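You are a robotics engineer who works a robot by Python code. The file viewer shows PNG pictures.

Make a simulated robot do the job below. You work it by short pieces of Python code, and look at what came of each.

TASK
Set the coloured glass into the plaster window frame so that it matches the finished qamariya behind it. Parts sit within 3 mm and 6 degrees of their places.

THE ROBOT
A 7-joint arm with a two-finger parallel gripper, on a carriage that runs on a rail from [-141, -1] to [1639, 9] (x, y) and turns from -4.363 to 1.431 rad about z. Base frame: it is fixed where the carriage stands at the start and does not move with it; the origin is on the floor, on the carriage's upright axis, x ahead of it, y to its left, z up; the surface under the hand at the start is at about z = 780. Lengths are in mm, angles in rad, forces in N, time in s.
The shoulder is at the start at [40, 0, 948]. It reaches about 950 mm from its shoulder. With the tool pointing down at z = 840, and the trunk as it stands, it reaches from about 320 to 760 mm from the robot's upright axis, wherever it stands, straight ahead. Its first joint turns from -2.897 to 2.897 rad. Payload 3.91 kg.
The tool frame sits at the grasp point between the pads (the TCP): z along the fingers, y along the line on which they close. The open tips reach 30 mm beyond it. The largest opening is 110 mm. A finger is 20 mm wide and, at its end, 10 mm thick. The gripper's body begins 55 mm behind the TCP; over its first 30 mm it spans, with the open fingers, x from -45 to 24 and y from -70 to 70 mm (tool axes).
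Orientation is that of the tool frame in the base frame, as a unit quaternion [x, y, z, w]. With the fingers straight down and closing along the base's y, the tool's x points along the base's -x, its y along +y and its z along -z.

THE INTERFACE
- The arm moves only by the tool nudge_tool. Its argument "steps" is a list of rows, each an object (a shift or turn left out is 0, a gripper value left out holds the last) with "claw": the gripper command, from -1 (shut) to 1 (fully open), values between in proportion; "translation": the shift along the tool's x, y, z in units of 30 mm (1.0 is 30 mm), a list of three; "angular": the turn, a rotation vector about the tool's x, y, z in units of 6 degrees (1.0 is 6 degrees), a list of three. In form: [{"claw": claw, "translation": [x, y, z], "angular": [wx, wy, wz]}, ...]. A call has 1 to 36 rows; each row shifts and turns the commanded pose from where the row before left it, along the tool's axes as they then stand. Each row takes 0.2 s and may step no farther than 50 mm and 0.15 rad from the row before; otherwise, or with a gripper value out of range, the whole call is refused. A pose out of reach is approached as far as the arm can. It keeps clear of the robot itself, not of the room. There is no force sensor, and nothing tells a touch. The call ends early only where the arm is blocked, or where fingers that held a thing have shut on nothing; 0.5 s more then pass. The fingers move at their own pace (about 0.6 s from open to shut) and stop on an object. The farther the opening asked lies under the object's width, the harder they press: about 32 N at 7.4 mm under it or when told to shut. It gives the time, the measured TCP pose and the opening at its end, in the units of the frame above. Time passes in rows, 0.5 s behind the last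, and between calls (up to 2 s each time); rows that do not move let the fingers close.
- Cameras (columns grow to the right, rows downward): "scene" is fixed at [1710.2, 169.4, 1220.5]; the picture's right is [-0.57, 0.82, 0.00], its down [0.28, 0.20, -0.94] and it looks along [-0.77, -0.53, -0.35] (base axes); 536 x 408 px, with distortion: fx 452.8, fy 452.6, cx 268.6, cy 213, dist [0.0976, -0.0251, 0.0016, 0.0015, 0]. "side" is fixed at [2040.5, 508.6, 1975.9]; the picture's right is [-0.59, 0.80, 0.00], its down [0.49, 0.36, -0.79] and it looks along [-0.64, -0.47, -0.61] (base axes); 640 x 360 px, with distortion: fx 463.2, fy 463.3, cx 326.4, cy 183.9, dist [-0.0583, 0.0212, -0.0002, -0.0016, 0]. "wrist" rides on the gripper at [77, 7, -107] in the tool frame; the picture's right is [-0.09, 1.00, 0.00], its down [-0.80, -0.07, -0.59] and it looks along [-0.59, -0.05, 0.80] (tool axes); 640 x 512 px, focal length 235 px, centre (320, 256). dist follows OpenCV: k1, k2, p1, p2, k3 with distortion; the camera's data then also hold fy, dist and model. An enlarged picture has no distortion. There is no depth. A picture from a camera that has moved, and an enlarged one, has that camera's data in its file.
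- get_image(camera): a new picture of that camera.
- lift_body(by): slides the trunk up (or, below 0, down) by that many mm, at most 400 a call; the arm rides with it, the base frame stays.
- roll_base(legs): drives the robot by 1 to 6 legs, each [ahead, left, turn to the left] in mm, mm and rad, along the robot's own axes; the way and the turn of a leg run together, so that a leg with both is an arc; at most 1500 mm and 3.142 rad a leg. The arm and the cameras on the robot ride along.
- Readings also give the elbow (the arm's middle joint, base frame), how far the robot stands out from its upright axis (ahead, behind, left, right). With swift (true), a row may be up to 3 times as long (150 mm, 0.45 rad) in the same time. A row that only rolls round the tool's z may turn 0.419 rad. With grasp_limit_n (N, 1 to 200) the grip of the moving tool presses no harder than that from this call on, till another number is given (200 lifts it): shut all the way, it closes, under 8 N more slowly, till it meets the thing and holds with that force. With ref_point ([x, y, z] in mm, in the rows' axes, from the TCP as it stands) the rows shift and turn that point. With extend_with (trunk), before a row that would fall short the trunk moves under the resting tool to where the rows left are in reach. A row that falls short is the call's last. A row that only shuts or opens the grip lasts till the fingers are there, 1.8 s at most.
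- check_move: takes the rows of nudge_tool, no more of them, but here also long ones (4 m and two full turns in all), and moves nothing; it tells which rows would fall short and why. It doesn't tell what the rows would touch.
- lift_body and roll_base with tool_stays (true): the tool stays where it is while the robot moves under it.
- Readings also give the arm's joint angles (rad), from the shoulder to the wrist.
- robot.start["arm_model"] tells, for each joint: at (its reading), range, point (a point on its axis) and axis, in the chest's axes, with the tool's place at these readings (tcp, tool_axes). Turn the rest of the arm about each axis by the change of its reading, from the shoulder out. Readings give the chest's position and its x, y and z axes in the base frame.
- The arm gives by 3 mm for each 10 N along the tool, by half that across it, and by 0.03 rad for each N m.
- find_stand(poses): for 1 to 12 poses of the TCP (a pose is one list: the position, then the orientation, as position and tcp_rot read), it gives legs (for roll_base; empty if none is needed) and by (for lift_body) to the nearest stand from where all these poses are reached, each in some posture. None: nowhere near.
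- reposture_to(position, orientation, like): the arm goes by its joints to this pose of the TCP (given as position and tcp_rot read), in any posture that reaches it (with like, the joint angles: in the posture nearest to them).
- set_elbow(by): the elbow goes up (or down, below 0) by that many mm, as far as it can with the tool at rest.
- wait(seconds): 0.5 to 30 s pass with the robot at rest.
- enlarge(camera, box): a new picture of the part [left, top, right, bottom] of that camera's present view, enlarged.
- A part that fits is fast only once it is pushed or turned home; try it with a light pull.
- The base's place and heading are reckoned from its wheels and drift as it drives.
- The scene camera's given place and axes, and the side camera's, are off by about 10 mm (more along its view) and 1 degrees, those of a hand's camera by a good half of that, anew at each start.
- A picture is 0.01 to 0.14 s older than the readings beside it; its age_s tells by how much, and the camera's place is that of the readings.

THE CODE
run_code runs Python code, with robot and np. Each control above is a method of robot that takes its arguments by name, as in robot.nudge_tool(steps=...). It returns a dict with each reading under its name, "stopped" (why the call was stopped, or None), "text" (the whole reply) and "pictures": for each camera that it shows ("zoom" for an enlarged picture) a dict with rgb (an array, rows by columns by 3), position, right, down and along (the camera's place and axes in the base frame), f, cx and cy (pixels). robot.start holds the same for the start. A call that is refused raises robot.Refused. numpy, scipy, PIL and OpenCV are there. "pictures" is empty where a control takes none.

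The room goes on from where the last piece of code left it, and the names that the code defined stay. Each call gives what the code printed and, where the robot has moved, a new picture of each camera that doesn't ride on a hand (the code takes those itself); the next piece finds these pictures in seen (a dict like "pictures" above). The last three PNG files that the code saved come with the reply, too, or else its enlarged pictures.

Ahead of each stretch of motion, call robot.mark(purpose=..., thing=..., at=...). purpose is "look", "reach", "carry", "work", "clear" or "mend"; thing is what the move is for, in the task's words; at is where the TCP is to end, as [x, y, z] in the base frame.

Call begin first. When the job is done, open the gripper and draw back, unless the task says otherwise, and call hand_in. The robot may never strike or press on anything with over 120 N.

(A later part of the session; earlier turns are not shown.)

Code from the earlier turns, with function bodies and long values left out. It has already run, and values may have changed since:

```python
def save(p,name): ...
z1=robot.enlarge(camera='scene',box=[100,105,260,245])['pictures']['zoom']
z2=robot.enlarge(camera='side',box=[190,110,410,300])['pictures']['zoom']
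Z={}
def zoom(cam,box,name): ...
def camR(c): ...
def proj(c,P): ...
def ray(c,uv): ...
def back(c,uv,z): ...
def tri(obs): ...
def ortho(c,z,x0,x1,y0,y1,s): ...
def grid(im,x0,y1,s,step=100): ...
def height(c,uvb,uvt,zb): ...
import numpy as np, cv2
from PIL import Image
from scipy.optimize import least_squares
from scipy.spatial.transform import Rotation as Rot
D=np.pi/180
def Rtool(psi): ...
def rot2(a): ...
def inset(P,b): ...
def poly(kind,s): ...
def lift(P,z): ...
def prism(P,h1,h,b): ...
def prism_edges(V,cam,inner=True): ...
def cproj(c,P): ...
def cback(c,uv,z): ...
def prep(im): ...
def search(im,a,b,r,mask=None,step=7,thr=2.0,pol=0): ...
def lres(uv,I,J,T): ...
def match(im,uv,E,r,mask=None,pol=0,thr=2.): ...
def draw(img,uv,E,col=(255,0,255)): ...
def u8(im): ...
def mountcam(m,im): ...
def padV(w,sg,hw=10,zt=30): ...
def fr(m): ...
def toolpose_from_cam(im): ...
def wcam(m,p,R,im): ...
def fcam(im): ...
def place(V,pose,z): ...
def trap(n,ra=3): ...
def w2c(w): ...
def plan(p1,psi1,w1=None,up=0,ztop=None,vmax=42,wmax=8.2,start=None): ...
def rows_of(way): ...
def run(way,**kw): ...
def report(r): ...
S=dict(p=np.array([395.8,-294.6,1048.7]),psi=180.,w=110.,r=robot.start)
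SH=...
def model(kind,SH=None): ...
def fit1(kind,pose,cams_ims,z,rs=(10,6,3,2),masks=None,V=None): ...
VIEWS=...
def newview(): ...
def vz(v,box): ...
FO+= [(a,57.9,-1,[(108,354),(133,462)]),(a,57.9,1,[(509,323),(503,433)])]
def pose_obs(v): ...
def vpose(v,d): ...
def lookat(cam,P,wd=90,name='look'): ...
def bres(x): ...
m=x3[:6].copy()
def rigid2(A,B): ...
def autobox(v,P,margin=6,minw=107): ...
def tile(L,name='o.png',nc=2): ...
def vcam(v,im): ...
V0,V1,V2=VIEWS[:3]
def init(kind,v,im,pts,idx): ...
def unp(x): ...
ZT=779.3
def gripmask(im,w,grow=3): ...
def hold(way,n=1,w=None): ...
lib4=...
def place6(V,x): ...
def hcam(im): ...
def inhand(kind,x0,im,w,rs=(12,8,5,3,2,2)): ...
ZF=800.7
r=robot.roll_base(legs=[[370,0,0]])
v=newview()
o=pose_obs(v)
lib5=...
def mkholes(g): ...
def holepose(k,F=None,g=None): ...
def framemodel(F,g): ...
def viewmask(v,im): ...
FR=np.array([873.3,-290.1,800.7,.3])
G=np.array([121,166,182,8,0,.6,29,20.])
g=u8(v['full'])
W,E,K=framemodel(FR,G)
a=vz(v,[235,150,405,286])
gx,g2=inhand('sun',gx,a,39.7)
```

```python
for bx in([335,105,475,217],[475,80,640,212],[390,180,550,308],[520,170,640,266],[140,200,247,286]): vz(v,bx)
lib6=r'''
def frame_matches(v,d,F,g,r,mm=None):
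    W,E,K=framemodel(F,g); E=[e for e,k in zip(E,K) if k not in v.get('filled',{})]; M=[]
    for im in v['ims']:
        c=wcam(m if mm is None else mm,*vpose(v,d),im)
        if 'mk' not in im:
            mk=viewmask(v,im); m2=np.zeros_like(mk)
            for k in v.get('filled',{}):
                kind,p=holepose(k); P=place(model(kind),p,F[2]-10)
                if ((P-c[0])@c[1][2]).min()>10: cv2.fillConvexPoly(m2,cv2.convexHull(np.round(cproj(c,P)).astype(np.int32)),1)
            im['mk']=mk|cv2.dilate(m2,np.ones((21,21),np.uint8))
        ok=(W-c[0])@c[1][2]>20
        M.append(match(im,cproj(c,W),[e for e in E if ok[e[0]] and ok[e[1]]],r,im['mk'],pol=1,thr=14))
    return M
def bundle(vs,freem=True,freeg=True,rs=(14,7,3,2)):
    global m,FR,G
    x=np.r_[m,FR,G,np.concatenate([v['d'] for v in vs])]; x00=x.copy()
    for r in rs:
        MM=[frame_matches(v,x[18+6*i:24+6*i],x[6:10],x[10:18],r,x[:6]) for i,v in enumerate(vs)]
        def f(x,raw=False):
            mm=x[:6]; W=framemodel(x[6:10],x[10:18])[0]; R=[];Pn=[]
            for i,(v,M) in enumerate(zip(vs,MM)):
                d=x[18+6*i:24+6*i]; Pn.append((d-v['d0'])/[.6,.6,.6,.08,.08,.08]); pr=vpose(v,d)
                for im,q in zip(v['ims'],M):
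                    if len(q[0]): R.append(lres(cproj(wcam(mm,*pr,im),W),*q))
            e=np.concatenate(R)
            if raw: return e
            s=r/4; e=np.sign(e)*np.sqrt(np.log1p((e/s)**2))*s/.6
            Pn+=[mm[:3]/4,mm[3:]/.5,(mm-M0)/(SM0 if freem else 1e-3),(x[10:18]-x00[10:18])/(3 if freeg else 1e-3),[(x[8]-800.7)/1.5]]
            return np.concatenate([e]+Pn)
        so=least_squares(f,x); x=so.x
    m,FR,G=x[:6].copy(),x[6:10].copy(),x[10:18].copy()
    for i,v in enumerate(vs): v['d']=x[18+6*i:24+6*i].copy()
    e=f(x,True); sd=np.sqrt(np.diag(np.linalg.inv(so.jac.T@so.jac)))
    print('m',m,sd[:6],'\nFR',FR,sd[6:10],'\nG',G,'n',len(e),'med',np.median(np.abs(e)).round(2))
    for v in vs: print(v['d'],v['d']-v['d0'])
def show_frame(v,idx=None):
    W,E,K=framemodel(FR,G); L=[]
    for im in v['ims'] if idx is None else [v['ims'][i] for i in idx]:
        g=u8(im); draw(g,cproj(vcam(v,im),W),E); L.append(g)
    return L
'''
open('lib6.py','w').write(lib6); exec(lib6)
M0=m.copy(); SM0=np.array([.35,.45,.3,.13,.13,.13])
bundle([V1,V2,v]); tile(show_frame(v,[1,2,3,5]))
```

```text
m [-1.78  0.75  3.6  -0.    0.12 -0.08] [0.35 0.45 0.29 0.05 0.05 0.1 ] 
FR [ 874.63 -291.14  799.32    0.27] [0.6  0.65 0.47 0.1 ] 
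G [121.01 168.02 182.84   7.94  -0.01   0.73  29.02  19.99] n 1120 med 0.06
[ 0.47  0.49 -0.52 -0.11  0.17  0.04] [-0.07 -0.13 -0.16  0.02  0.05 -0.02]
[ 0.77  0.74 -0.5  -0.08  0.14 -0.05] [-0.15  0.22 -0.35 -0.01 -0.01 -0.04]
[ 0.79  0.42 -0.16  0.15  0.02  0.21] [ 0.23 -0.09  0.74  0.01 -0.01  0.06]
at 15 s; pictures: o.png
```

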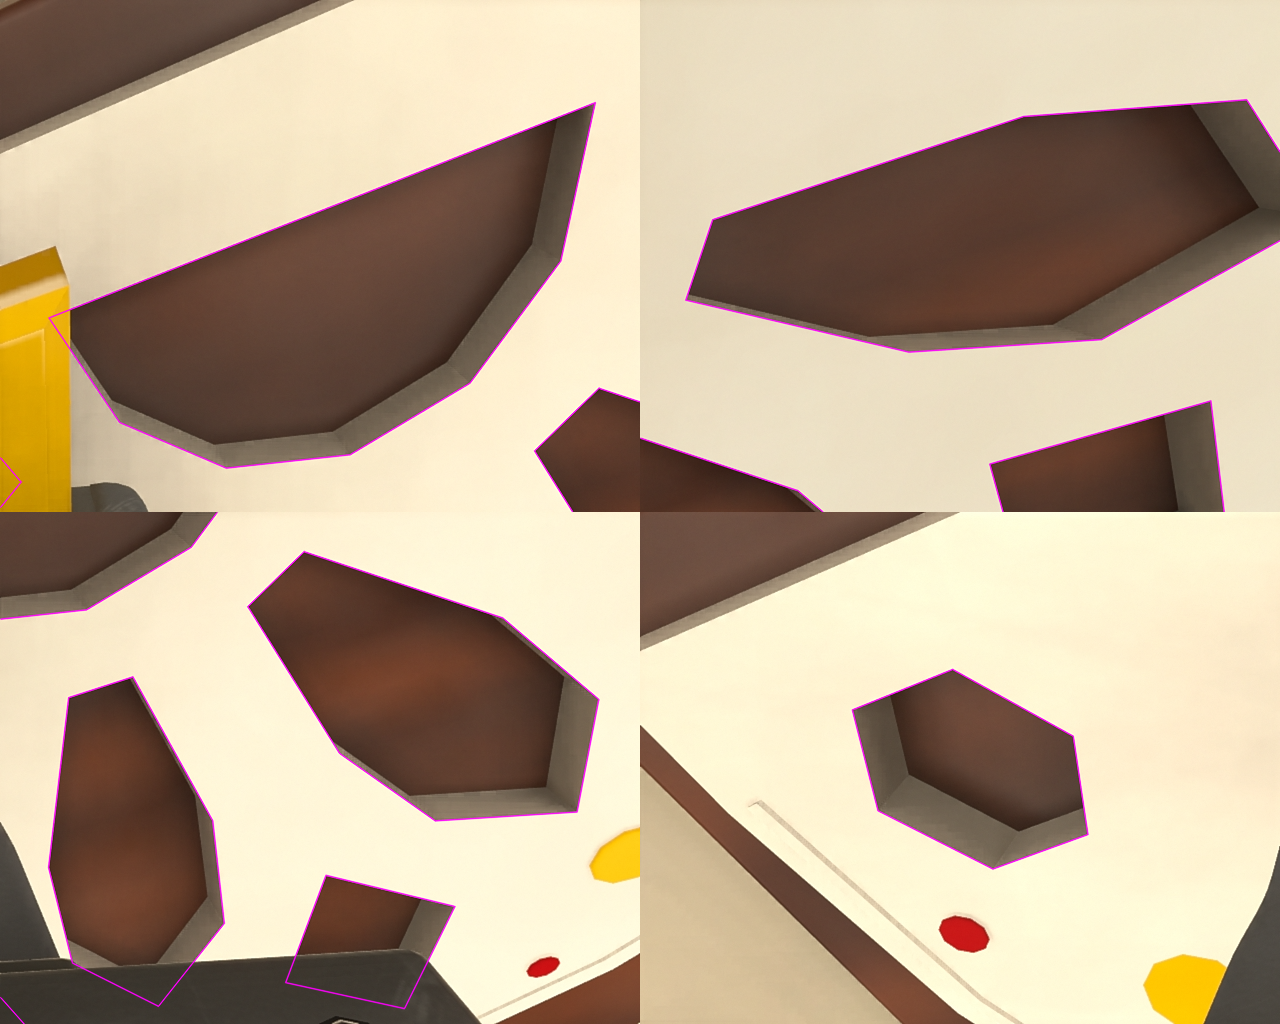

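```python
c=vcam(v,v['ims'][5])
for t,b in(((239,298),(269,262)),((353,357),(379,319))):
    P=cback(c,t,FR[2]); hs=np.arange(0,20,.05); e=np.linalg.norm(cproj(c,P-hs[:,None]*np.array([0,0,1]))-b,axis=1); print('depth',hs[e.argmin()],e.min())
lib7=r'''
FILLED={}
SYM=dict(sun=360,petal=360,dia=180,hex=60)
def wrap(a,per=360): return (a+per/2)%per-per/2
def target(k,gx,psi_near,hb,d):
    kind,hp=holepose(k); psi=hp[2]-gx[5]; psi=psi_near+wrap(psi-psi_near,SYM[kind])
    p=np.r_[hp[:2]-rot2(psi)@gx[:2],FR[2]+hb-gx[2]]
    return p-d[:3],psi-d[5]
def localise(v,rs=(16,8,3,2)):
    W=framemodel(FR,G)[0]; d=v['d'].copy(); d00=d.copy()
    for r in rs:
        M=frame_matches(v,d,FR,G,r)
        def f(d):
            pr=vpose(v,d); return np.concatenate([lres(cproj(wcam(m,*pr,im),W),*q) for im,q in zip(v['ims'],M) if len(q[0])]+[(d-d00)/[3,3,3,.4,.4,.4]])
        d=least_squares(f,d,loss='soft_l1' if r>5 else 'cauchy',f_scale=r/4).x
    v['d']=d; e=f(d); print('hand-cmd',d,'n',len(e),'med',np.median(np.abs(e)).round(2)); return d
def survey(k=None,gx=None,maxn=6):
    v=newview(); o=pose_obs(v); v['d0']=(o[0]+o[1])/3; v['d0'][3:]=.7*o[0][3:]+.3*o[1][3:]; v['d']=np.r_[S['d'][:3],v['d0'][3:]]; v['filled']=dict(FILLED); g=None
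    if gx is not None:
        kind=holepose(k)[0]; P=place6(model(kind),gx); P[:,:2]=P[:,:2]@rot2(v['psi']).T; a=vz(v,autobox(v,P+v['p']+v['d'][:3],12))
        gx,g=inhand(kind,gx,a,v['w']); v['held']=(kind,gx)
    W,E,K=framemodel(FR,G); K=np.array(K); c=vcam(v,v['full']); uv=cproj(c,W); mk=viewmask(v,v['full']); cand=[]
    for h in dict.fromkeys(K):
        if h in FILLED or (h==k and gx is not None): continue
        q=uv[K==h]; ok=[0<a_<640 and 0<b_<512 and not mk[int(b_),int(a_)] for a_,b_ in q]
        if sum(ok)>=2 and ((W[K==h]-c[0])@c[1][2]).min()>20: cand.append((np.linalg.norm(W[K==h].mean(0)-v['p']),h))
    for _,h in sorted(cand)[:maxn]: vz(v,autobox(v,W[K==h]))
    print('holes used',[str(h) for _,h in sorted(cand)[:maxn]])
    localise(v); S['d']=v['d'].copy()
    return v,gx,g
def piece_err(v,k,gx):
    kind,hp=holepose(k); p,R=vpose(v,v['d']); V=model(kind); n=len(V)//3
    W=place6(V,gx)@(R@Rtool(0).T).T+p; pp=rigid2(V[:n,:2],W[:n,:2]); e=pp-hp; e[2]=wrap(e[2],SYM[kind])
    Hp=inset(poly(kind,SH[kind]),-.8)@rot2(hp[2]).T+hp[:2]; t=np.roll(Hp,-1,0)-Hp; t/=np.linalg.norm(t,axis=1)[:,None]
    gap=min(((W[:n,:2]-a)@np.array([-b[1],b[0]])).min() for a,b in zip(Hp,t))
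    print('piece-hole xy,yaw',e,'least gap',gap.round(2),'bottom over frame',(W[:n,2]-FR[2]).min().round(2),(W[:n,2]-FR[2]).max().round(2),'tips over frame',round(p[2]-30-FR[2],2))
    return e,W[:n,2].mean()-FR[2],pp
def corrected(v,k,gx):
    e,hb,pp=piece_err(v,k,gx); t=(v['p']+v['d'][:3])[:2]
    sh=-e[:2]-((rot2(-e[2])-np.eye(2))@(pp[:2]-t))
    return S['p']+np.r_[sh,0],S['psi']-e[2],hb
'''
open('lib7.py','w').write(lib7); exec(lib7)
V4=v; S['d']=v['d'].copy(); SH['dia']=np.array([29.,20])
p,psi=target('sun',gx,180,7,S['d']); print(p,psi)
run(plan(p,psi))
v,gx,g=survey('sun',gx); corrected(v,'sun',gx); tile([u8(v['full']),g]+show_frame(v,[0,1]))
```

```text
depth 9.850000000000001 0.3041820859206819
depth 10.15 0.13428250842288764
[ 873.73 -311.39  841.04] 180.1335717248297
t 18.3 cmd [ 873.73 -311.39  841.04] 180.1 read-cmd [ 0.17  0.29 -0.34] rot [-0.11  0.11  0.21] w 39.7 q [0.7, 0.628, 0.152, 1.6, -0.115, 0.923, -0.51] None
view 5 cam-cmd [ 0.86  1.05 -0.77] [-0.11  0.18  0.14]
in hand [ -0.02   0.4  -34.37  -0.16   0.04  89.88] n 196 med 0.12
holes used ['p2', 'p1', 'p3', 'p0', 'd1', 'd2']
hand-cmd [-1.06  0.04 -0.51 -0.03  0.18  0.17] n 585 med 0.07
piece-hole xy,yaw [-2.14 -0.63 -0.08] least gap -1.42 bottom over frame 6.75 6.98 tips over frame 11.2
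at 18 s; pictures: scene, side, o.png
```

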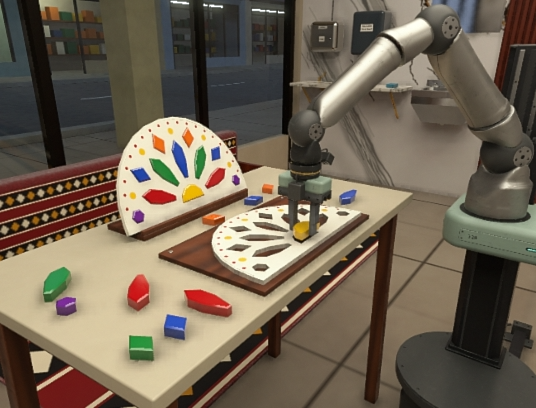

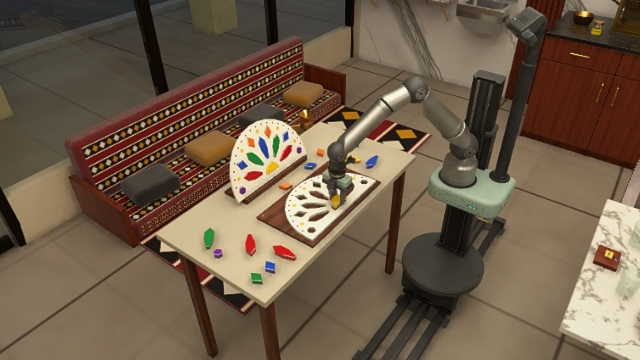

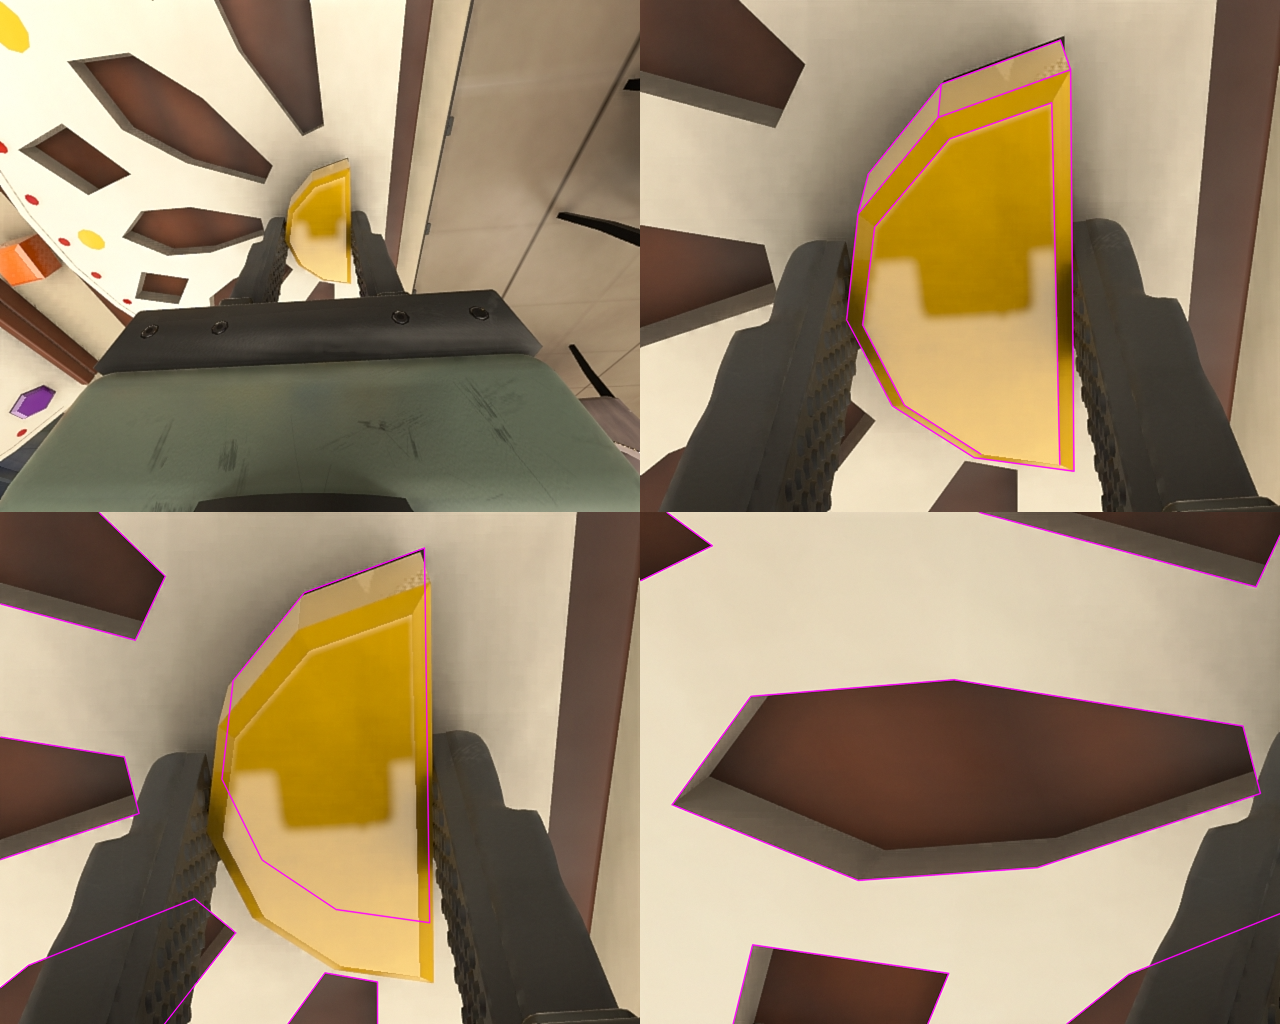

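```python
p,psi,hb=corrected(v,'sun',gx); p[2]-=hb-1.5
run(plan(p,psi,vmax=3))
v,gx,g=survey('sun',gx); corrected(v,'sun',gx); tile([g]+show_frame(v,[0]))
```

```text
piece-hole xy,yaw [-2.14 -0.63 -0.08] least gap -1.42 bottom over frame 6.75 6.98 tips over frame 11.2
t 19.1 cmd [ 875.87 -310.75  835.71] 180.2 read-cmd [ 0.93  0.95 -0.41] rot [-0.11  0.11  0.02] w 39.7 q [0.695, 0.639, 0.15, 1.599, -0.117, 0.913, -0.504] None
view 6 cam-cmd [ 0.2   3.43 -2.29] [-0.07  0.14  0.01]
in hand [  0.01   0.41 -34.34  -0.07   0.01  89.86] n 193 med 0.16
holes used ['p2', 'p3', 'p1', 'p0', 'd2', 'd1']
hand-cmd [-0.69  0.35 -0.6  -0.05  0.15  0.  ] n 604 med 0.06
piece-hole xy,yaw [ 0.35  0.28 -0.19] least gap 0.39 bottom over frame 1.36 1.56 tips over frame 5.79
at 19 s; pictures: scene, side, o.png
```

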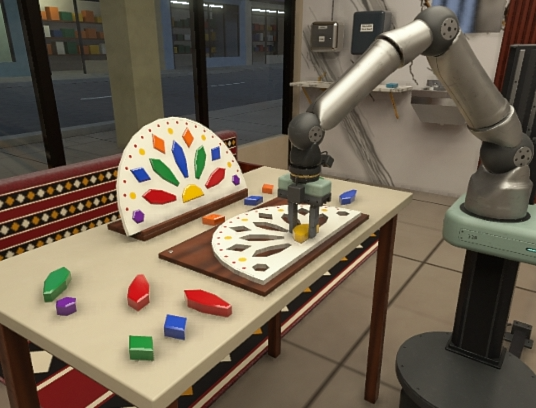

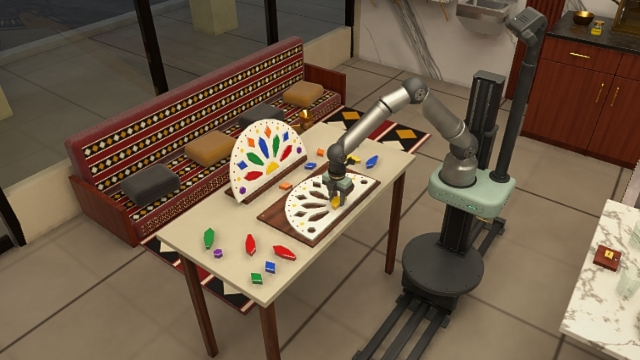

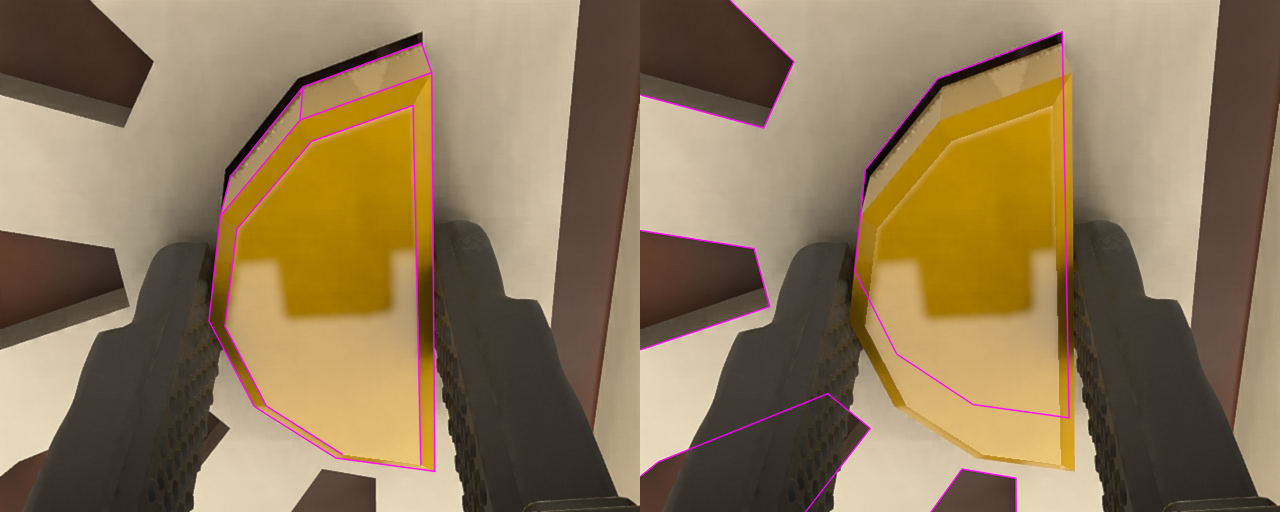

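```python
def insert(v,k,gx,gain=1.,tip=.6):
    p,psi,hb=corrected(v,k,gx); p=S['p']+gain*(p-S['p']); psi=S['psi']+gain*(psi-S['psi'])
    tips=S['p'][2]+v['d'][2]-30-FR[2]; dz=min(tips-tip,hb+9.7)
    way=[(p-[0,0,min(1,hb*.3)],psi,S['w'])]
    way+=plan(p-[0,0,dz],psi,vmax=3.5,start=way[-1])
    run(way)
    v,gx,g=survey(k,gx); e,hb,_=piece_err(v,k,gx)
    return v,gx,g,hb
v,gx,g,hb=insert(v,'sun',gx,.6)
L=[g]
if hb<-2.5 and np.abs(gx[3:5]).max()<1.5:
    robot.mark(purpose='clear',thing='yellow half-round glass',at=[float(t) for t in S['p']+[0,0,25]])
    run([(S['p'].copy(),S['psi'],48)])
    v,gx2,g=survey('sun',gx-[0,0,10+hb,0,0,0]); piece_err(v,'sun',gx2); L.append(g)
tile(L); lookat('scene',[874,-311,815]);
```

```text
piece-hole xy,yaw [ 0.35  0.28 -0.19] least gap 0.39 bottom over frame 1.36 1.56 tips over frame 5.79
t 20.2 cmd [ 875.66 -310.92  830.52] 180.3 read-cmd [1.14 0.42 2.28] rot [-0.    0.11  0.36] w 39.7 q [0.698, 0.644, 0.152, 1.6, -0.117, 0.906, -0.515] None
view 7 cam-cmd [2.02 1.5  1.71] [-0.06  0.05  0.41]
in hand [  0.01   0.35 -34.32  -0.28   0.01  89.9 ] n 193 med 0.16
holes used ['p2', 'p3', 'p1', 'p4', 'p0', 'd2']
hand-cmd [-1.07 -0.32  1.45  0.02 -0.    0.34] n 525 med 0.08
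piece-hole xy,yaw [-0.14 -0.45  0.3 ] least gap 0.25 bottom over frame -1.77 -1.56 tips over frame 2.65
at 20 s; pictures: scene, side, o.png, look.png
```

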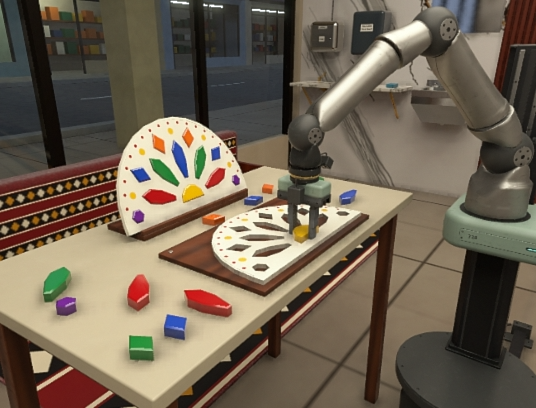

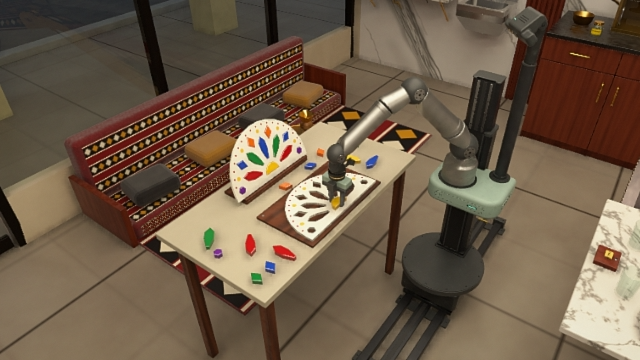

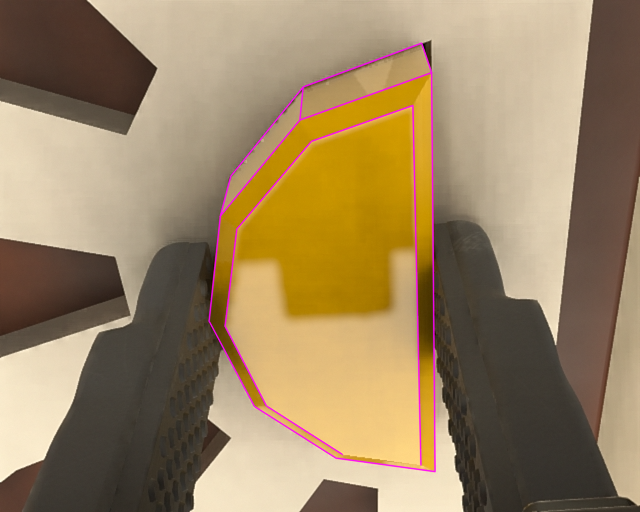

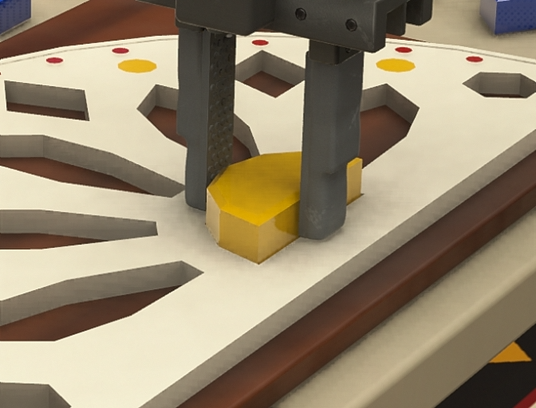

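```python
def fr(x):
    mm=np.r_[x[:3],m[3:]]
    return np.concatenate([(cproj(mountcam(mm,im),padV(w+2*x[3],sg,x[4])[:2])-pts).ravel() for im,w,sg,pts in FO])
so=least_squares(fr,[0,0,0,0,10]); print(so.x,so.fun,np.sqrt(np.diag(np.linalg.inv(so.jac.T@so.jac))))
print('tips over frame with this mount',2.65-(m[2]-so.x[2]))
```

```text
[-0.58  1.15  1.44  0.86  9.67] [-0.89 -0.56  0.71 -1.1   0.61  0.61 -0.76 -0.57 -0.05  0.46  0.27 -0.03 -1.33 -0.06  1.72  1.79] [0.28 0.05 0.49 0.18 0.06]
tips over frame with this mount 0.4822934366715508
at 20 s; pictures: none, as the robot has not moved
```

```python
dm=np.array([-.33,1.18,.95])-m[:3]; m[:3]+=dm; M0=m.copy(); SM0=np.array([.2,.15,.05,.1,.1,.1]); FR[2]-=dm[2]; ZT-=dm[2]; gx[:3]+=dm*[1,-1,-1]
exec(lib6.replace('800.7','802.')); 
for v_ in VIEWS:
    if 'd' in v_: v_['d']=v_['d'].copy(); v_['d'][:2]-=(Rtool(v_['psi'])@dm)[:2]
bundle([VIEWS[i] for i in(1,2,4,5,6)],rs=(4,2))
localise(v); piece_err(v,'sun',gx); S['d']=v['d']*[1,1,0,1,1,1]
robot.mark(purpose='clear',thing='yellow half-round glass',at=[float(t) for t in S['p']+[0,0,25]])
p=S['p']+[0,0,2.1]
run([(p,S['psi'],S['w']),(p,S['psi'],48)])
v,gx2,g=survey('sun',gx-[0,0,8.4,0,0,0]); piece_err(v,'sun',gx2)
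tile([g]); lookat('scene',[874,-311,815]);
```

```text
m [-0.45  1.13  0.95 -0.01  0.12 -0.05] [0.18 0.14 0.05 0.04 0.03 0.08] 
FR [ 874.92 -290.02  801.96    0.25] [0.3  0.36 0.29 0.08] 
G [120.97 167.97 182.78   7.93  -0.03   0.73  29.03  20.  ] n 2297 med 0.06
[ 0.26  0.48 -0.58 -0.11  0.17  0.04] [-0.28 -0.15 -0.22  0.01  0.06 -0.02]
[ 0.58  0.74 -0.56 -0.09  0.14 -0.06] [-0.34  0.23 -0.41 -0.02 -0.   -0.05]
[ 0.35  0.38 -0.23  0.14  0.03  0.21] [-0.21 -0.13  0.66  0.01 -0.01  0.07]
[ 0.6   0.83 -0.61 -0.05  0.19  0.17] [ 0.26  0.38 -0.23  0.06  0.02  0.01]
[ 0.97  1.13 -0.69 -0.07  0.16  0.  ] [ 0.59 -0.33  0.21  0.01  0.02 -0.01]
hand-cmd [ 0.6   0.47  1.37 -0.    0.    0.34] n 525 med 0.07
piece-hole xy,yaw [-0.21 -0.39  0.32] least gap 0.24 bottom over frame -1.83 -1.63 tips over frame -0.07
t 20.8 cmd [ 875.66 -310.92  832.62] 180.3 read-cmd [1.24 0.42 0.18] rot [-0.11 -0.    0.47] w 47.5 q [0.698, 0.644, 0.154, 1.602, -0.117, 0.906, -0.517] None
view 8 cam-cmd [ 2.11  1.5  -0.4 ] [-0.05  0.06  0.47]
in hand [  1.46  -0.53 -38.6   -0.32   0.06  89.64] n 209 med 0.18
holes used ['p2', 'p1', 'p4', 'p0', 'd2', 'd1']
hand-cmd [ 0.72  0.47 -0.73  0.02  0.03  0.43] n 545 med 0.06
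piece-hole xy,yaw [-0.11  0.07  0.15] least gap 0.63 bottom over frame -8.79 -8.53 tips over frame -0.07
at 21 s; pictures: scene, side, o.png, look.png
```

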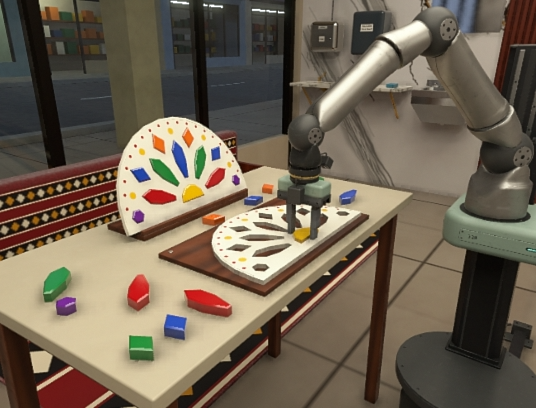

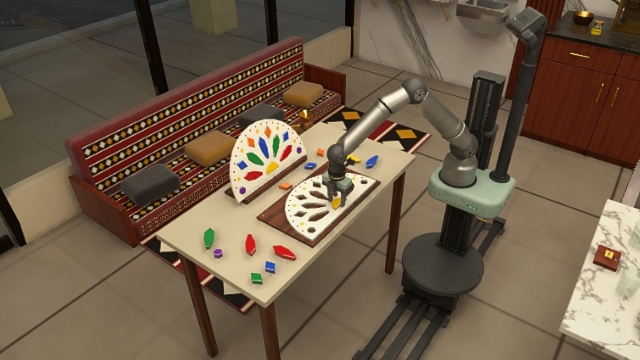

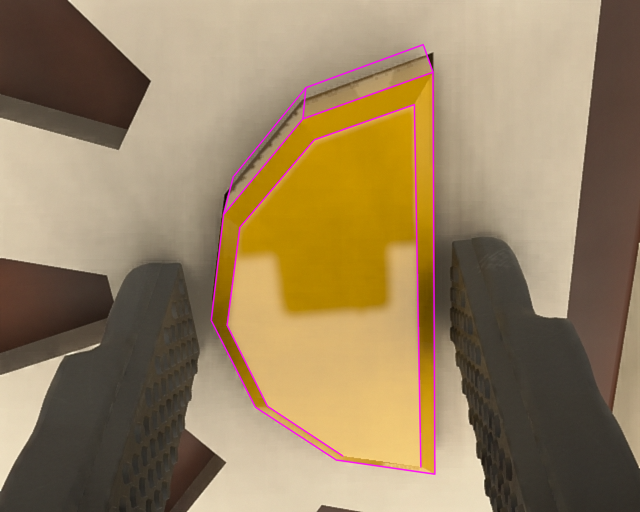

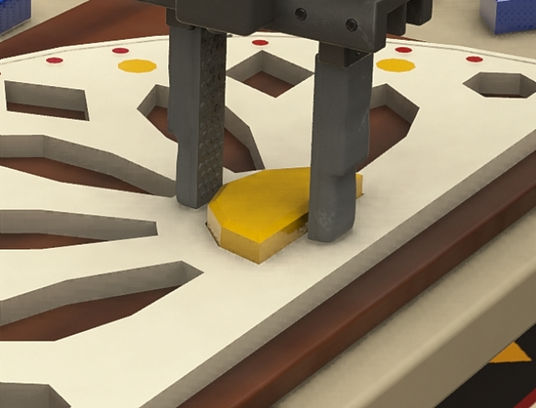

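```python
FILLED['sun']=1; ZT=FR[2]-20.5; S['d']=np.array([.6,.6,-.6,0,0,.1])
PC={}
V0['d'][:2]=[0,0]
for nm,kind,p0,v_,im in(('blue petal','petal',[540.7,-358,3.7],V1,V1['ims'][3]),('green petal L','petal',[434.4,-517.5,64.25],V0,Z['w0_a']),('hex L','hex',[518.5,-550.2,176.3],V0,Z['f0_l'])):
    p,n,e=fit1(kind,p0,[(vcam(v_,im),im)],ZT,masks=[gripmask(im,v_['w'])]); PC[nm]=[kind,p]; print(nm,p,n,e)
W,E,K=framemodel(FR,G); K=np.array(K)
def hv(k,i): return W[K==k][i]
def ccam(im,d):
    c=fcam(im); return (c[0]+d[:3],c[1]@Rot.from_rotvec(d[3:]*D).as_matrix().T)+c[2:]
CD={}
for cam,im0,pts,fims,pim in(('side','df',[(268,246),(242,181),(275,121),(349,88),(450,85)],['df','dfar','dn'],'dfar'),('scene','sf',[(158,255),(118,197),(160,149),(255,122),(380,125)],['sf','s_b','sfar'],'sfar')):
    P=np.array([hv('p%d'%i,3) for i in(4,3,2,1,0)]); sg=np.array([12,12,12,1,1,1.])
    d=least_squares(lambda d:np.r_[(cproj(ccam(Z[im0],d),P)-pts).ravel(),d/sg],np.zeros(6)).x
    for r,usep in((4,0),(2,0),(6,1),(3,1),(2,1)):
        T=[(Z[n],W,match(Z[n],cproj(ccam(Z[n],d),W),E,min(r,3),pol=1,thr=14)) for n in fims]
        if usep:
            for kind,p in PC.values():
                Wp=place(model(kind),p,ZT); c=ccam(Z[pim],d); T.append((Z[pim],Wp,match(Z[pim],cproj(c,Wp),prism_edges(Wp,c[0],False),r)))
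        f=lambda d:np.concatenate([lres(cproj(ccam(im,d),Wp),*q)/.4 for im,Wp,q in T if len(q[0])]+[d/sg])
        d=least_squares(f,d,loss='soft_l1').x
    CD[cam]=d; print(cam,d,np.median(np.abs(f(d)))*.4)
def fixfit(nm,kind,dim,pts,idx,sim):
    c=ccam(Z[dim],CD['side']); P=cback(c,pts,ZT+16.5)[:,:2]; A=poly(kind,SH[kind]); best=None
    for s in range(len(A)):
        for dr in(1,-1):
            ii=(s+dr*np.array(idx))%len(A); p=rigid2(A[ii],P); er=np.abs(A[ii]@rot2(p[2]).T+p[:2]-P).max()
            if best is None or er<best[0]: best=(er,p)
    p,n,e=fit1(kind,best[1],[(c,Z[dim])],ZT,rs=(5,3,2)); p2,_,_=fit1(kind,p,[(ccam(Z[sim],CD['scene']),Z[sim])],ZT,rs=(6,3,2))
    PC[nm]=[kind,p]; print(nm,p,round(best[0],1),n,round(e,2),'scene',p2-p)
fixfit('orange L','dia','dfar',[(227,112),(258,120),(251,139),(220,130)],[0,1,2,3],'sfar')
fixfit('blue dia L','dia','dfar',[(182,179),(221,182),(200,200),(163,197)],[0,1,2,3],'sfar')
fixfit('orange M','dia','dfar',[(73,271),(106,280),(74,298),(41,288)],[0,1,2,3],'sf')
fixfit('yellow petal','petal','dfar',[(430,171),(398,172),(358,161),(331,148),(338,140)],[0,1,2,3,4],'sfar')
fixfit('green petal R','petal','dn',[(131,36),(151,53),(149,85),(127,124),(111,124),(101,86),(105,56)],list(range(7)),'sn')
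fixfit('red A','petal','dn',[(326,155),(300,135),(299,102),(311,67),(326,66),(346,100),(349,133)],list(range(7)),'sn')
fixfit('red B','petal','dn',[(428,121),(467,119),(505,136),(541,170),(532,178),(477,166),(439,148)],list(range(7)),'sn')
fixfit('hex R','hex','dn',[(165,137),(186,140),(191,157),(174,168),(152,164),(147,148)],list(range(6)),'sn')
fixfit('blue dia R','dia','dn',[(397,194),(441,203),(439,238),(393,228)],[0,1,2,3],'sn')
fixfit('green dia','dia','dn',[(324,250),(373,252),(380,289),(329,286)],[0,1,2,3],'sn')
zs=Z['z1'] if 'z1' in Z else z1
def tri2(obs):
    A=np.zeros((3,3));b=np.zeros(3)
    for c,uv in obs:
        d=cback(c,uv,0)-c[0];d/=np.linalg.norm(d);M=np.eye(3)-np.outer(d,d);A+=M;b+=M@c[0]
    return np.linalg.solve(A,b)
cs,cd=ccam(z1,CD['scene']),ccam(z2,CD['side'])
print('model',tri2([(cs,(238,76)),(cd,(240,47))]),tri2([(cs,(146,324)),(cd,(213,151))]),tri2([(cs,(429,217)),(cd,(319,76))]),'stand',cback(cs,[(160,396),(464,262)],780))
```

```text
blue petal [ 540.59 -358.01    3.72] 148 0.09498028752858995
green petal L [ 434.43 -518.9    64.28] 236 0.12131368172018941
hex L [ 518.75 -551.79  176.39] 89 0.13491264124055924
side [ 4.64  0.81 -0.41 -0.73  0.16 -0.18] 0.12731689772643817
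scene [-6.99 -3.9  -3.52  0.63 -0.25 -0.01] 0.1067324437830921
orange L [ 603.63 -595.26 -118.59] 1.5 23 0.2 scene [ 0.19  0.2  -0.1 ]
blue dia L [ 717.45 -566.07  148.96] 1.2 29 0.09 scene [0.27 0.11 1.09]
orange M [ 897.09 -560.05  -45.36] 1.2 31 0.06 scene [0.41 0.52 0.01]
yellow petal [ 564.15 -442.63  100.08] 8.0 55 0.14 scene [ 0.23  0.13 -0.18]
green petal R [1298.41 -591.61 -137.44] 2.3 54 0.08 scene [-0.36  0.36 -0.13]
red A [1248.69 -427.63   46.9 ] 3.3 45 0.08 scene [-0.3   0.06 -0.02]
red B [1200.29 -321.82  -87.5 ] 1.5 85 0.1 scene [-0.25 -0.06 -0.14]
hex R [1341.03 -499.05 -125.71] 1.5 35 0.03 scene [-0.29  0.37 -0.55]
blue dia R [1280.4  -303.81 -106.72] 1.5 35 0.06 scene [-0.35 -0.17  0.  ]
green dia [1345.51 -307.63  -94.67] 0.8 38 0.06 scene [-0.35 -0.12  0.04]
model [ 905.54 -686.29 1002.96] [1058.09 -647.57  830.54] [ 696.02 -646.04  833.12] stand [[1073.95 -620.25  780.  ]
 [ 663.63 -627.2   780.  ]]
at 21 s; pictures: none, as the robot has not moved
```

```python
lib8=r'''
WID=dict(petal=36.,dia=32.92,hex=29.44); GOFF=dict(petal=-6.5,dia=0,hex=0); ZG=818.0; ZH=843.
A_D=np.degrees(np.arctan2(20,29))
GYAW=dict(petal=[0,180],dia=[A_D,-A_D,180+A_D,180-A_D],hex=[0,60,120,180,240,300])
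def grasp_pose(nm,psi_near):
    kind,p=PC[nm]; psi=min((psi_near+wrap(p[2]+a-psi_near) for a in GYAW[kind]),key=lambda a:abs(a-psi_near))
    return p[:2]+rot2(p[2])@[GOFF[kind],0],psi
def fl(p): return [round(float(t),1) for t in p]
def goto_piece(nm,psi_near,thing,ztop=868):
    kind=PC[nm][0]; xy,psi=grasp_pose(nm,psi_near); d=S['d']
    way=plan(np.r_[xy,ZH]-d[:3],psi-d[5],WID[kind]+14,up=20,ztop=ztop)
    t=robot.check_move(steps=rows_of(way))['text']
    assert 'every row is in reach' in t,t
    robot.mark(purpose='reach',thing=thing,at=fl([*xy,ZG]))
    run(way); return see_piece(nm)
def see_piece(nm):
    kind,p=PC[nm]; v=newview(); o=pose_obs(v); v['d']=np.r_[S['d'][:3],.7*o[0][3:]+.3*o[1][3:]]
    a=vz(v,autobox(v,place(model(kind),p,ZT),22)); mk=gripmask(a,v['w']); c=vcam(v,a); V=model(kind)
    p2,n,e=fit1(kind,p,[(c,a)],ZT,rs=(24,16,10,6),masks=[mk]); x=np.r_[p2,ZT]
    for r in(5,3,2):
        W=place(V,x,x[3]); q=match(a,cproj(c,W),prism_edges(W,c[0]),r,mk); f=lambda x:np.r_[lres(cproj(c,place(V,x,x[3])),*q),(x[3]-ZT)*.4]
        x=least_squares(f,x,loss='soft_l1',f_scale=r/4).x
    print(nm,'seen',x,'change',x-np.r_[p,ZT],'n',len(q[0]),'med',np.median(np.abs(f(x))).round(2)); PC[nm][1]=x[:3]; S['zt']=x[3]; S['v']=v
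    g=u8(a); W=place(V,x,x[3]); draw(g,cproj(c,W),prism_edges(W,c[0])); tile([u8(v['full']),g]); return v
def grip(nm):
    kind,p=PC[nm]; d=S['v']['d']; xy,psi=grasp_pose(nm,S['psi']); dz=np.clip(.6*(S['zt']-ZT),-1,1)
    t=np.r_[xy,ZG+dz]-d[:3]; way=plan(t,psi-d[5],vmax=10)
    way=[(np.r_[t[:2],q[2]],psi-d[5],w) if i else (q,a,w) for i,(q,a,w) in enumerate(way)]
    way=hold(way,1); way=hold(way,1,WID[kind]-3.8); run(way)
    v=newview(); v['d']=d; a=vz(v,autobox(v,place(model(kind),p,ZT),14))
    g0=np.r_[rot2(-psi)@(p[:2]-xy),ZT-ZG,0,0,wrap(p[2]-psi)]
    gx,g=inhand(kind,g0,a,v['w']); tile([g])
    assert abs(v['w']-WID[kind])<1.6 and np.abs(gx[3:5]).max()<2,'grip not as expected'
    return gx
def carry(k,gx,psi_near,thing,ztop=872,hb=6.5):
    p,psi=target(k,gx,psi_near,hb,S['d']); way=plan(p,psi,up=38,ztop=ztop)
    t=robot.check_move(steps=rows_of(way))['text']
    assert 'every row is in reach' in t,t
    robot.mark(purpose='carry',thing=thing,at=fl([*p[:2],FR[2]+30.8]))
    run(way)
    v,gx,g=survey(k,gx); piece_err(v,k,gx); tile([u8(v['full']),g]+show_frame(v,[0,-1])); return v,gx
'''
open('lib8.py','w').write(lib8); exec(lib8)
v=goto_piece('blue petal',180,'blue glass petal')
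```

```text
t 24.3 cmd [ 533.5  -359.04  843.6 ] 183.6 read-cmd [ 0.9  -0.96  0.5 ] rot [-0.11 -0.    0.16] w 50.6 q [1.299, 0.248, 0.07, 2.225, -0.031, 0.668, -1.271] None
view 9 cam-cmd [ 0.45  0.69 -0.2 ] [-0.1   0.23  0.05]
blue petal seen [ 540.21 -357.54    3.69  780.75] change [-0.38  0.48 -0.03 -0.71] n 163 med 0.15
at 24 s; pictures: scene, side, o.png
```

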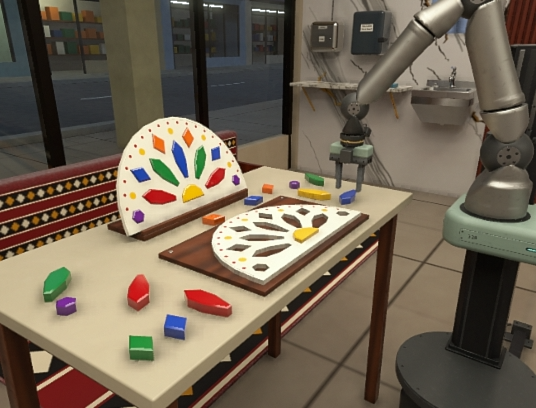

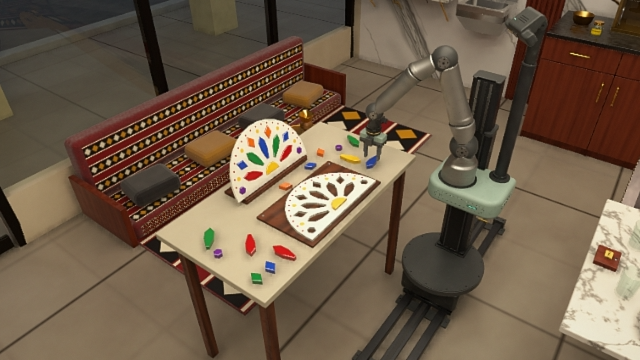

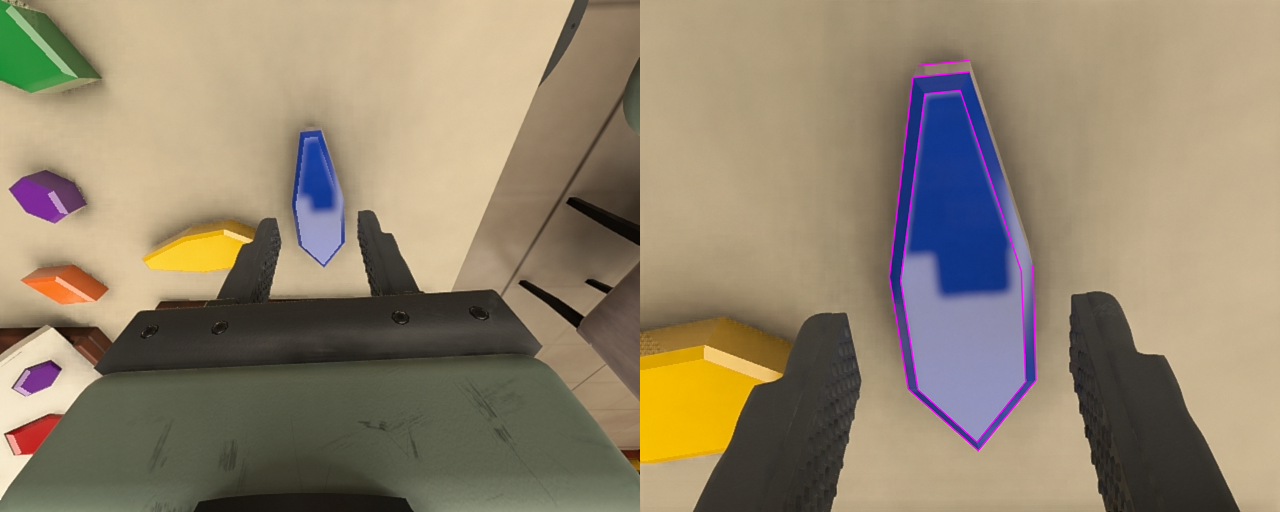

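```python
gx=grip('blue petal')
```

```text
t 26.1 cmd [ 533.13 -358.56  818.17] 183.6 read-cmd [-0.13  1.26 -0.57] rot [-0.11 -0.    0.06] w 35.5 q [1.292, 0.302, 0.063, 2.246, -0.038, 0.592, -1.262] None
view 10 cam-cmd [1.43 0.32 0.2 ] [-0.09  0.17  0.12]
in hand [  -6.08   -0.07  -36.21   -0.11    0.07 -179.99] n 139 med 0.17
at 26 s; pictures: scene, side, o.png
```

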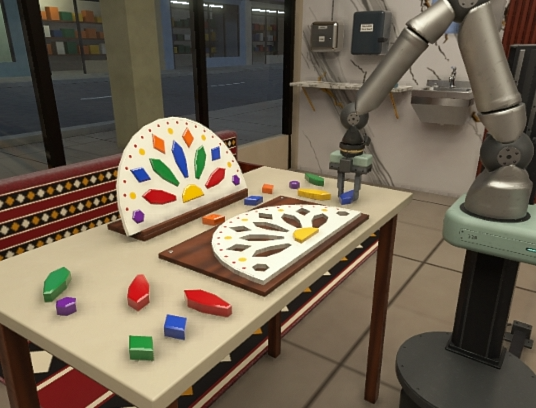

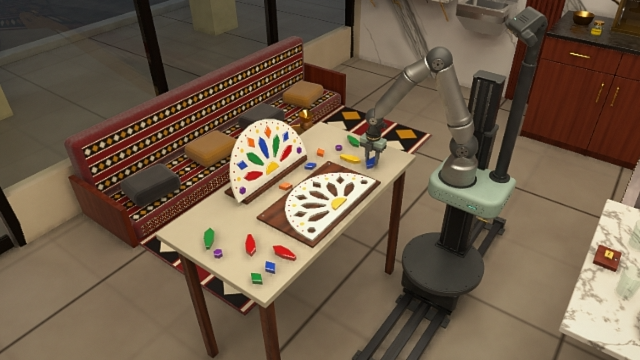

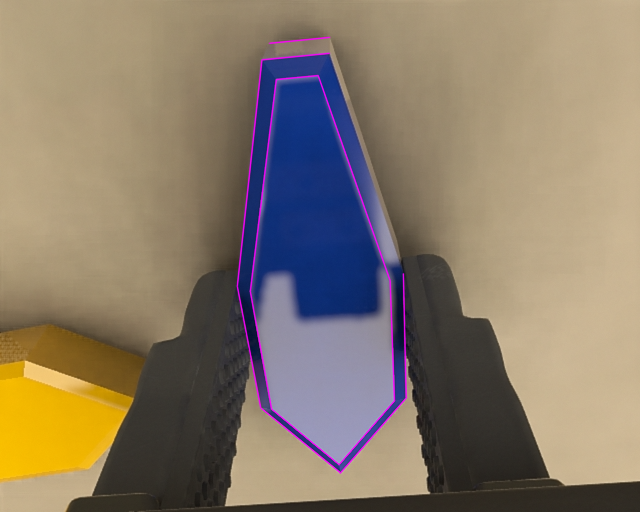

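```python
v,gx=carry('p2',gx,90,'blue glass petal')
```

```text
t 30.4 cmd [ 874.74 -405.51  845.28] 90.1 read-cmd [ 2.26  0.41 -1.18] rot [0.16 0.32 0.03] w 35.5 q [0.628, 0.768, -0.145, 1.332, 0.115, 1.054, 0.778] None
view 11 cam-cmd [ 2.76  2.54 -0.72] [0.19 0.14 0.07]
in hand [  -6.02   -0.05  -36.16   -0.18   -0.07 -180.  ] n 141 med 0.08
holes used ['p1', 'p3', 'p0', 'p4', 'd0', 'd3']
hand-cmd [ 1.6   0.99 -0.7   0.06  0.12  0.06] n 718 med 0.08
piece-hole xy,yaw [ 0.91  0.5  -0.05] least gap -0.26 bottom over frame 6.35 6.59 tips over frame 12.61
at 30 s; pictures: scene, side, o.png
```

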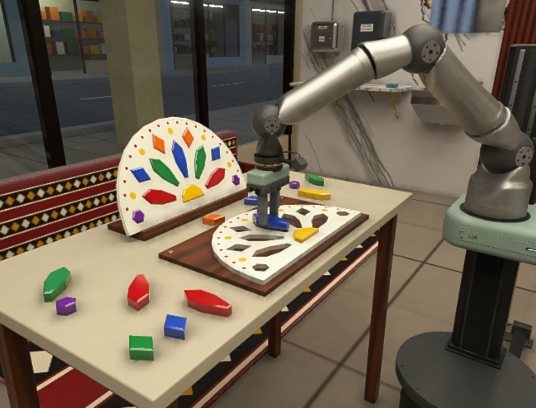

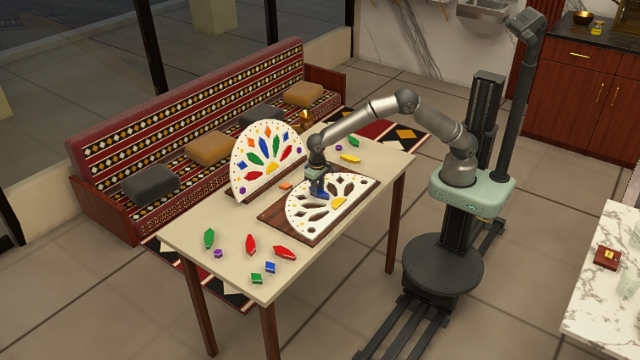

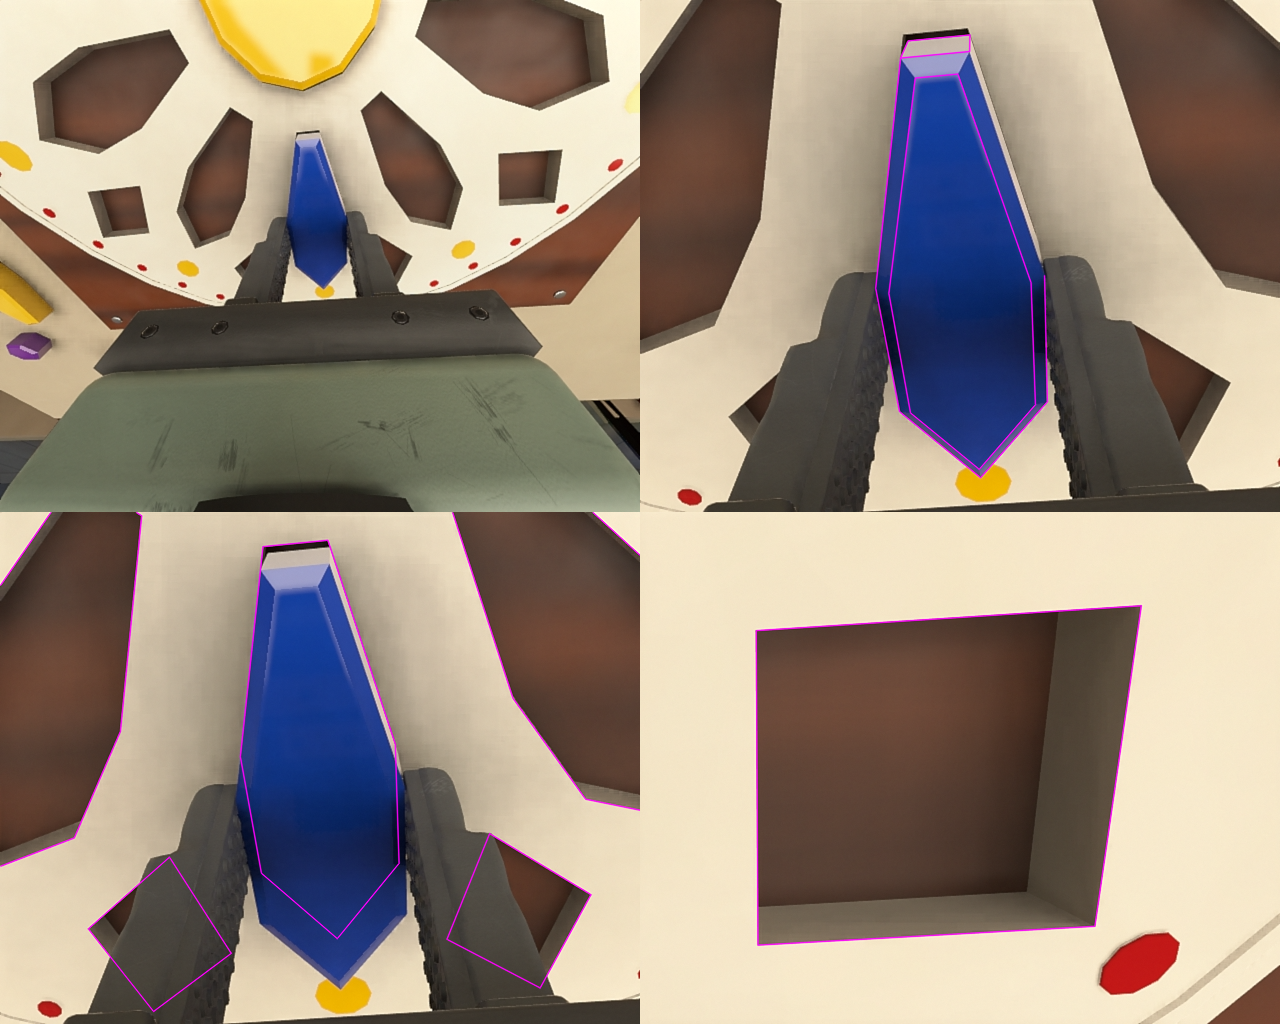

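```python
lib9=r'''
def setin(v,k,gx,thing,tip=.6):
    p,psi,hb=corrected(v,k,gx); kind=holepose(k)[0]
    tips=S['p'][2]+v['d'][2]-30-FR[2]; dz=min(tips-tip,hb+8.4)
    way=[(p-[0,0,min(1.5,hb*.3)],psi,S['w'])]
    way+=plan(p-[0,0,dz],psi,vmax=4,start=way[-1])
    run(way)
    v,gx,g=survey(k,gx); e,hb,_=piece_err(v,k,gx); L=[g]; ok=False
    if hb<-3 and np.abs(gx[3:5]).max()<2:
        robot.mark(purpose='clear',thing=thing,at=fl(S['p']+[0,0,20]))
        run([(S['p'].copy(),S['psi'],WID[kind]+7)])
        v,gx,g=survey(k,gx-[0,0,8.6+hb,0,0,0]); e,hb,_=piece_err(v,k,gx); L.append(g)
        if hb<-7.6: FILLED[k]=thing; ok=True
    print('SEATED' if ok else 'NOT SEATED'); tile(L); lookat('scene',[*p[:2],812]); return v,gx
'''
open('lib9.py','w').write(lib9); exec(lib9)
v,gx=setin(v,'p2',gx,'blue glass petal')
```

```text
piece-hole xy,yaw [ 0.91  0.5  -0.05] least gap -0.26 bottom over frame 6.35 6.59 tips over frame 12.61
t 31.8 cmd [ 873.83 -406.01  833.26] 90.2 read-cmd [ 0.97  0.91 -0.76] rot [ 0.16  0.32 -0.02] w 35.5 q [0.63, 0.78, -0.145, 1.346, 0.117, 1.028, 0.775] None
view 12 cam-cmd [ 0.54  4.07 -0.23] [ 0.15  0.29 -0.03]
in hand [  -6.34    0.06  -36.58    0.06    0.43 -179.93] n 140 med 0.12
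holes used ['p1', 'p3', 'p0', 'p4', 'd0', 'd3']
hand-cmd [ 1.08  1.13 -0.78  0.08  0.13  0.  ] n 672 med 0.08
piece-hole xy,yaw [-0.64 -0.17  0.01] least gap 0.15 bottom over frame -6.45 -5.82 tips over frame 0.53
t 32.3 cmd [ 873.83 -406.01  833.26] 90.2 read-cmd [ 0.97  0.81 -0.56] rot [ 0.16  0.32 -0.02] w 43.0 q [0.63, 0.78, -0.145, 1.344, 0.117, 1.028, 0.775] None
view 13 cam-cmd [ 0.55  3.95 -0.01] [ 0.14  0.28 -0.03]
in hand [  -3.98   -0.15  -37.1     0.82    0.41 -180.41] n 144 med 0.24
holes used ['p1', 'p3', 'p0', 'p4', 'd0', 'd3']
hand-cmd [ 1.12  1.07 -0.65  0.07  0.12 -0.  ] n 658 med 0.08
piece-hole xy,yaw [-0.41  2.13 -0.47] least gap -1.37 bottom over frame -6.9 -6.05 tips over frame 0.66
NOT SEATED
at 32 s; pictures: scene, side, o.png, look.png
```

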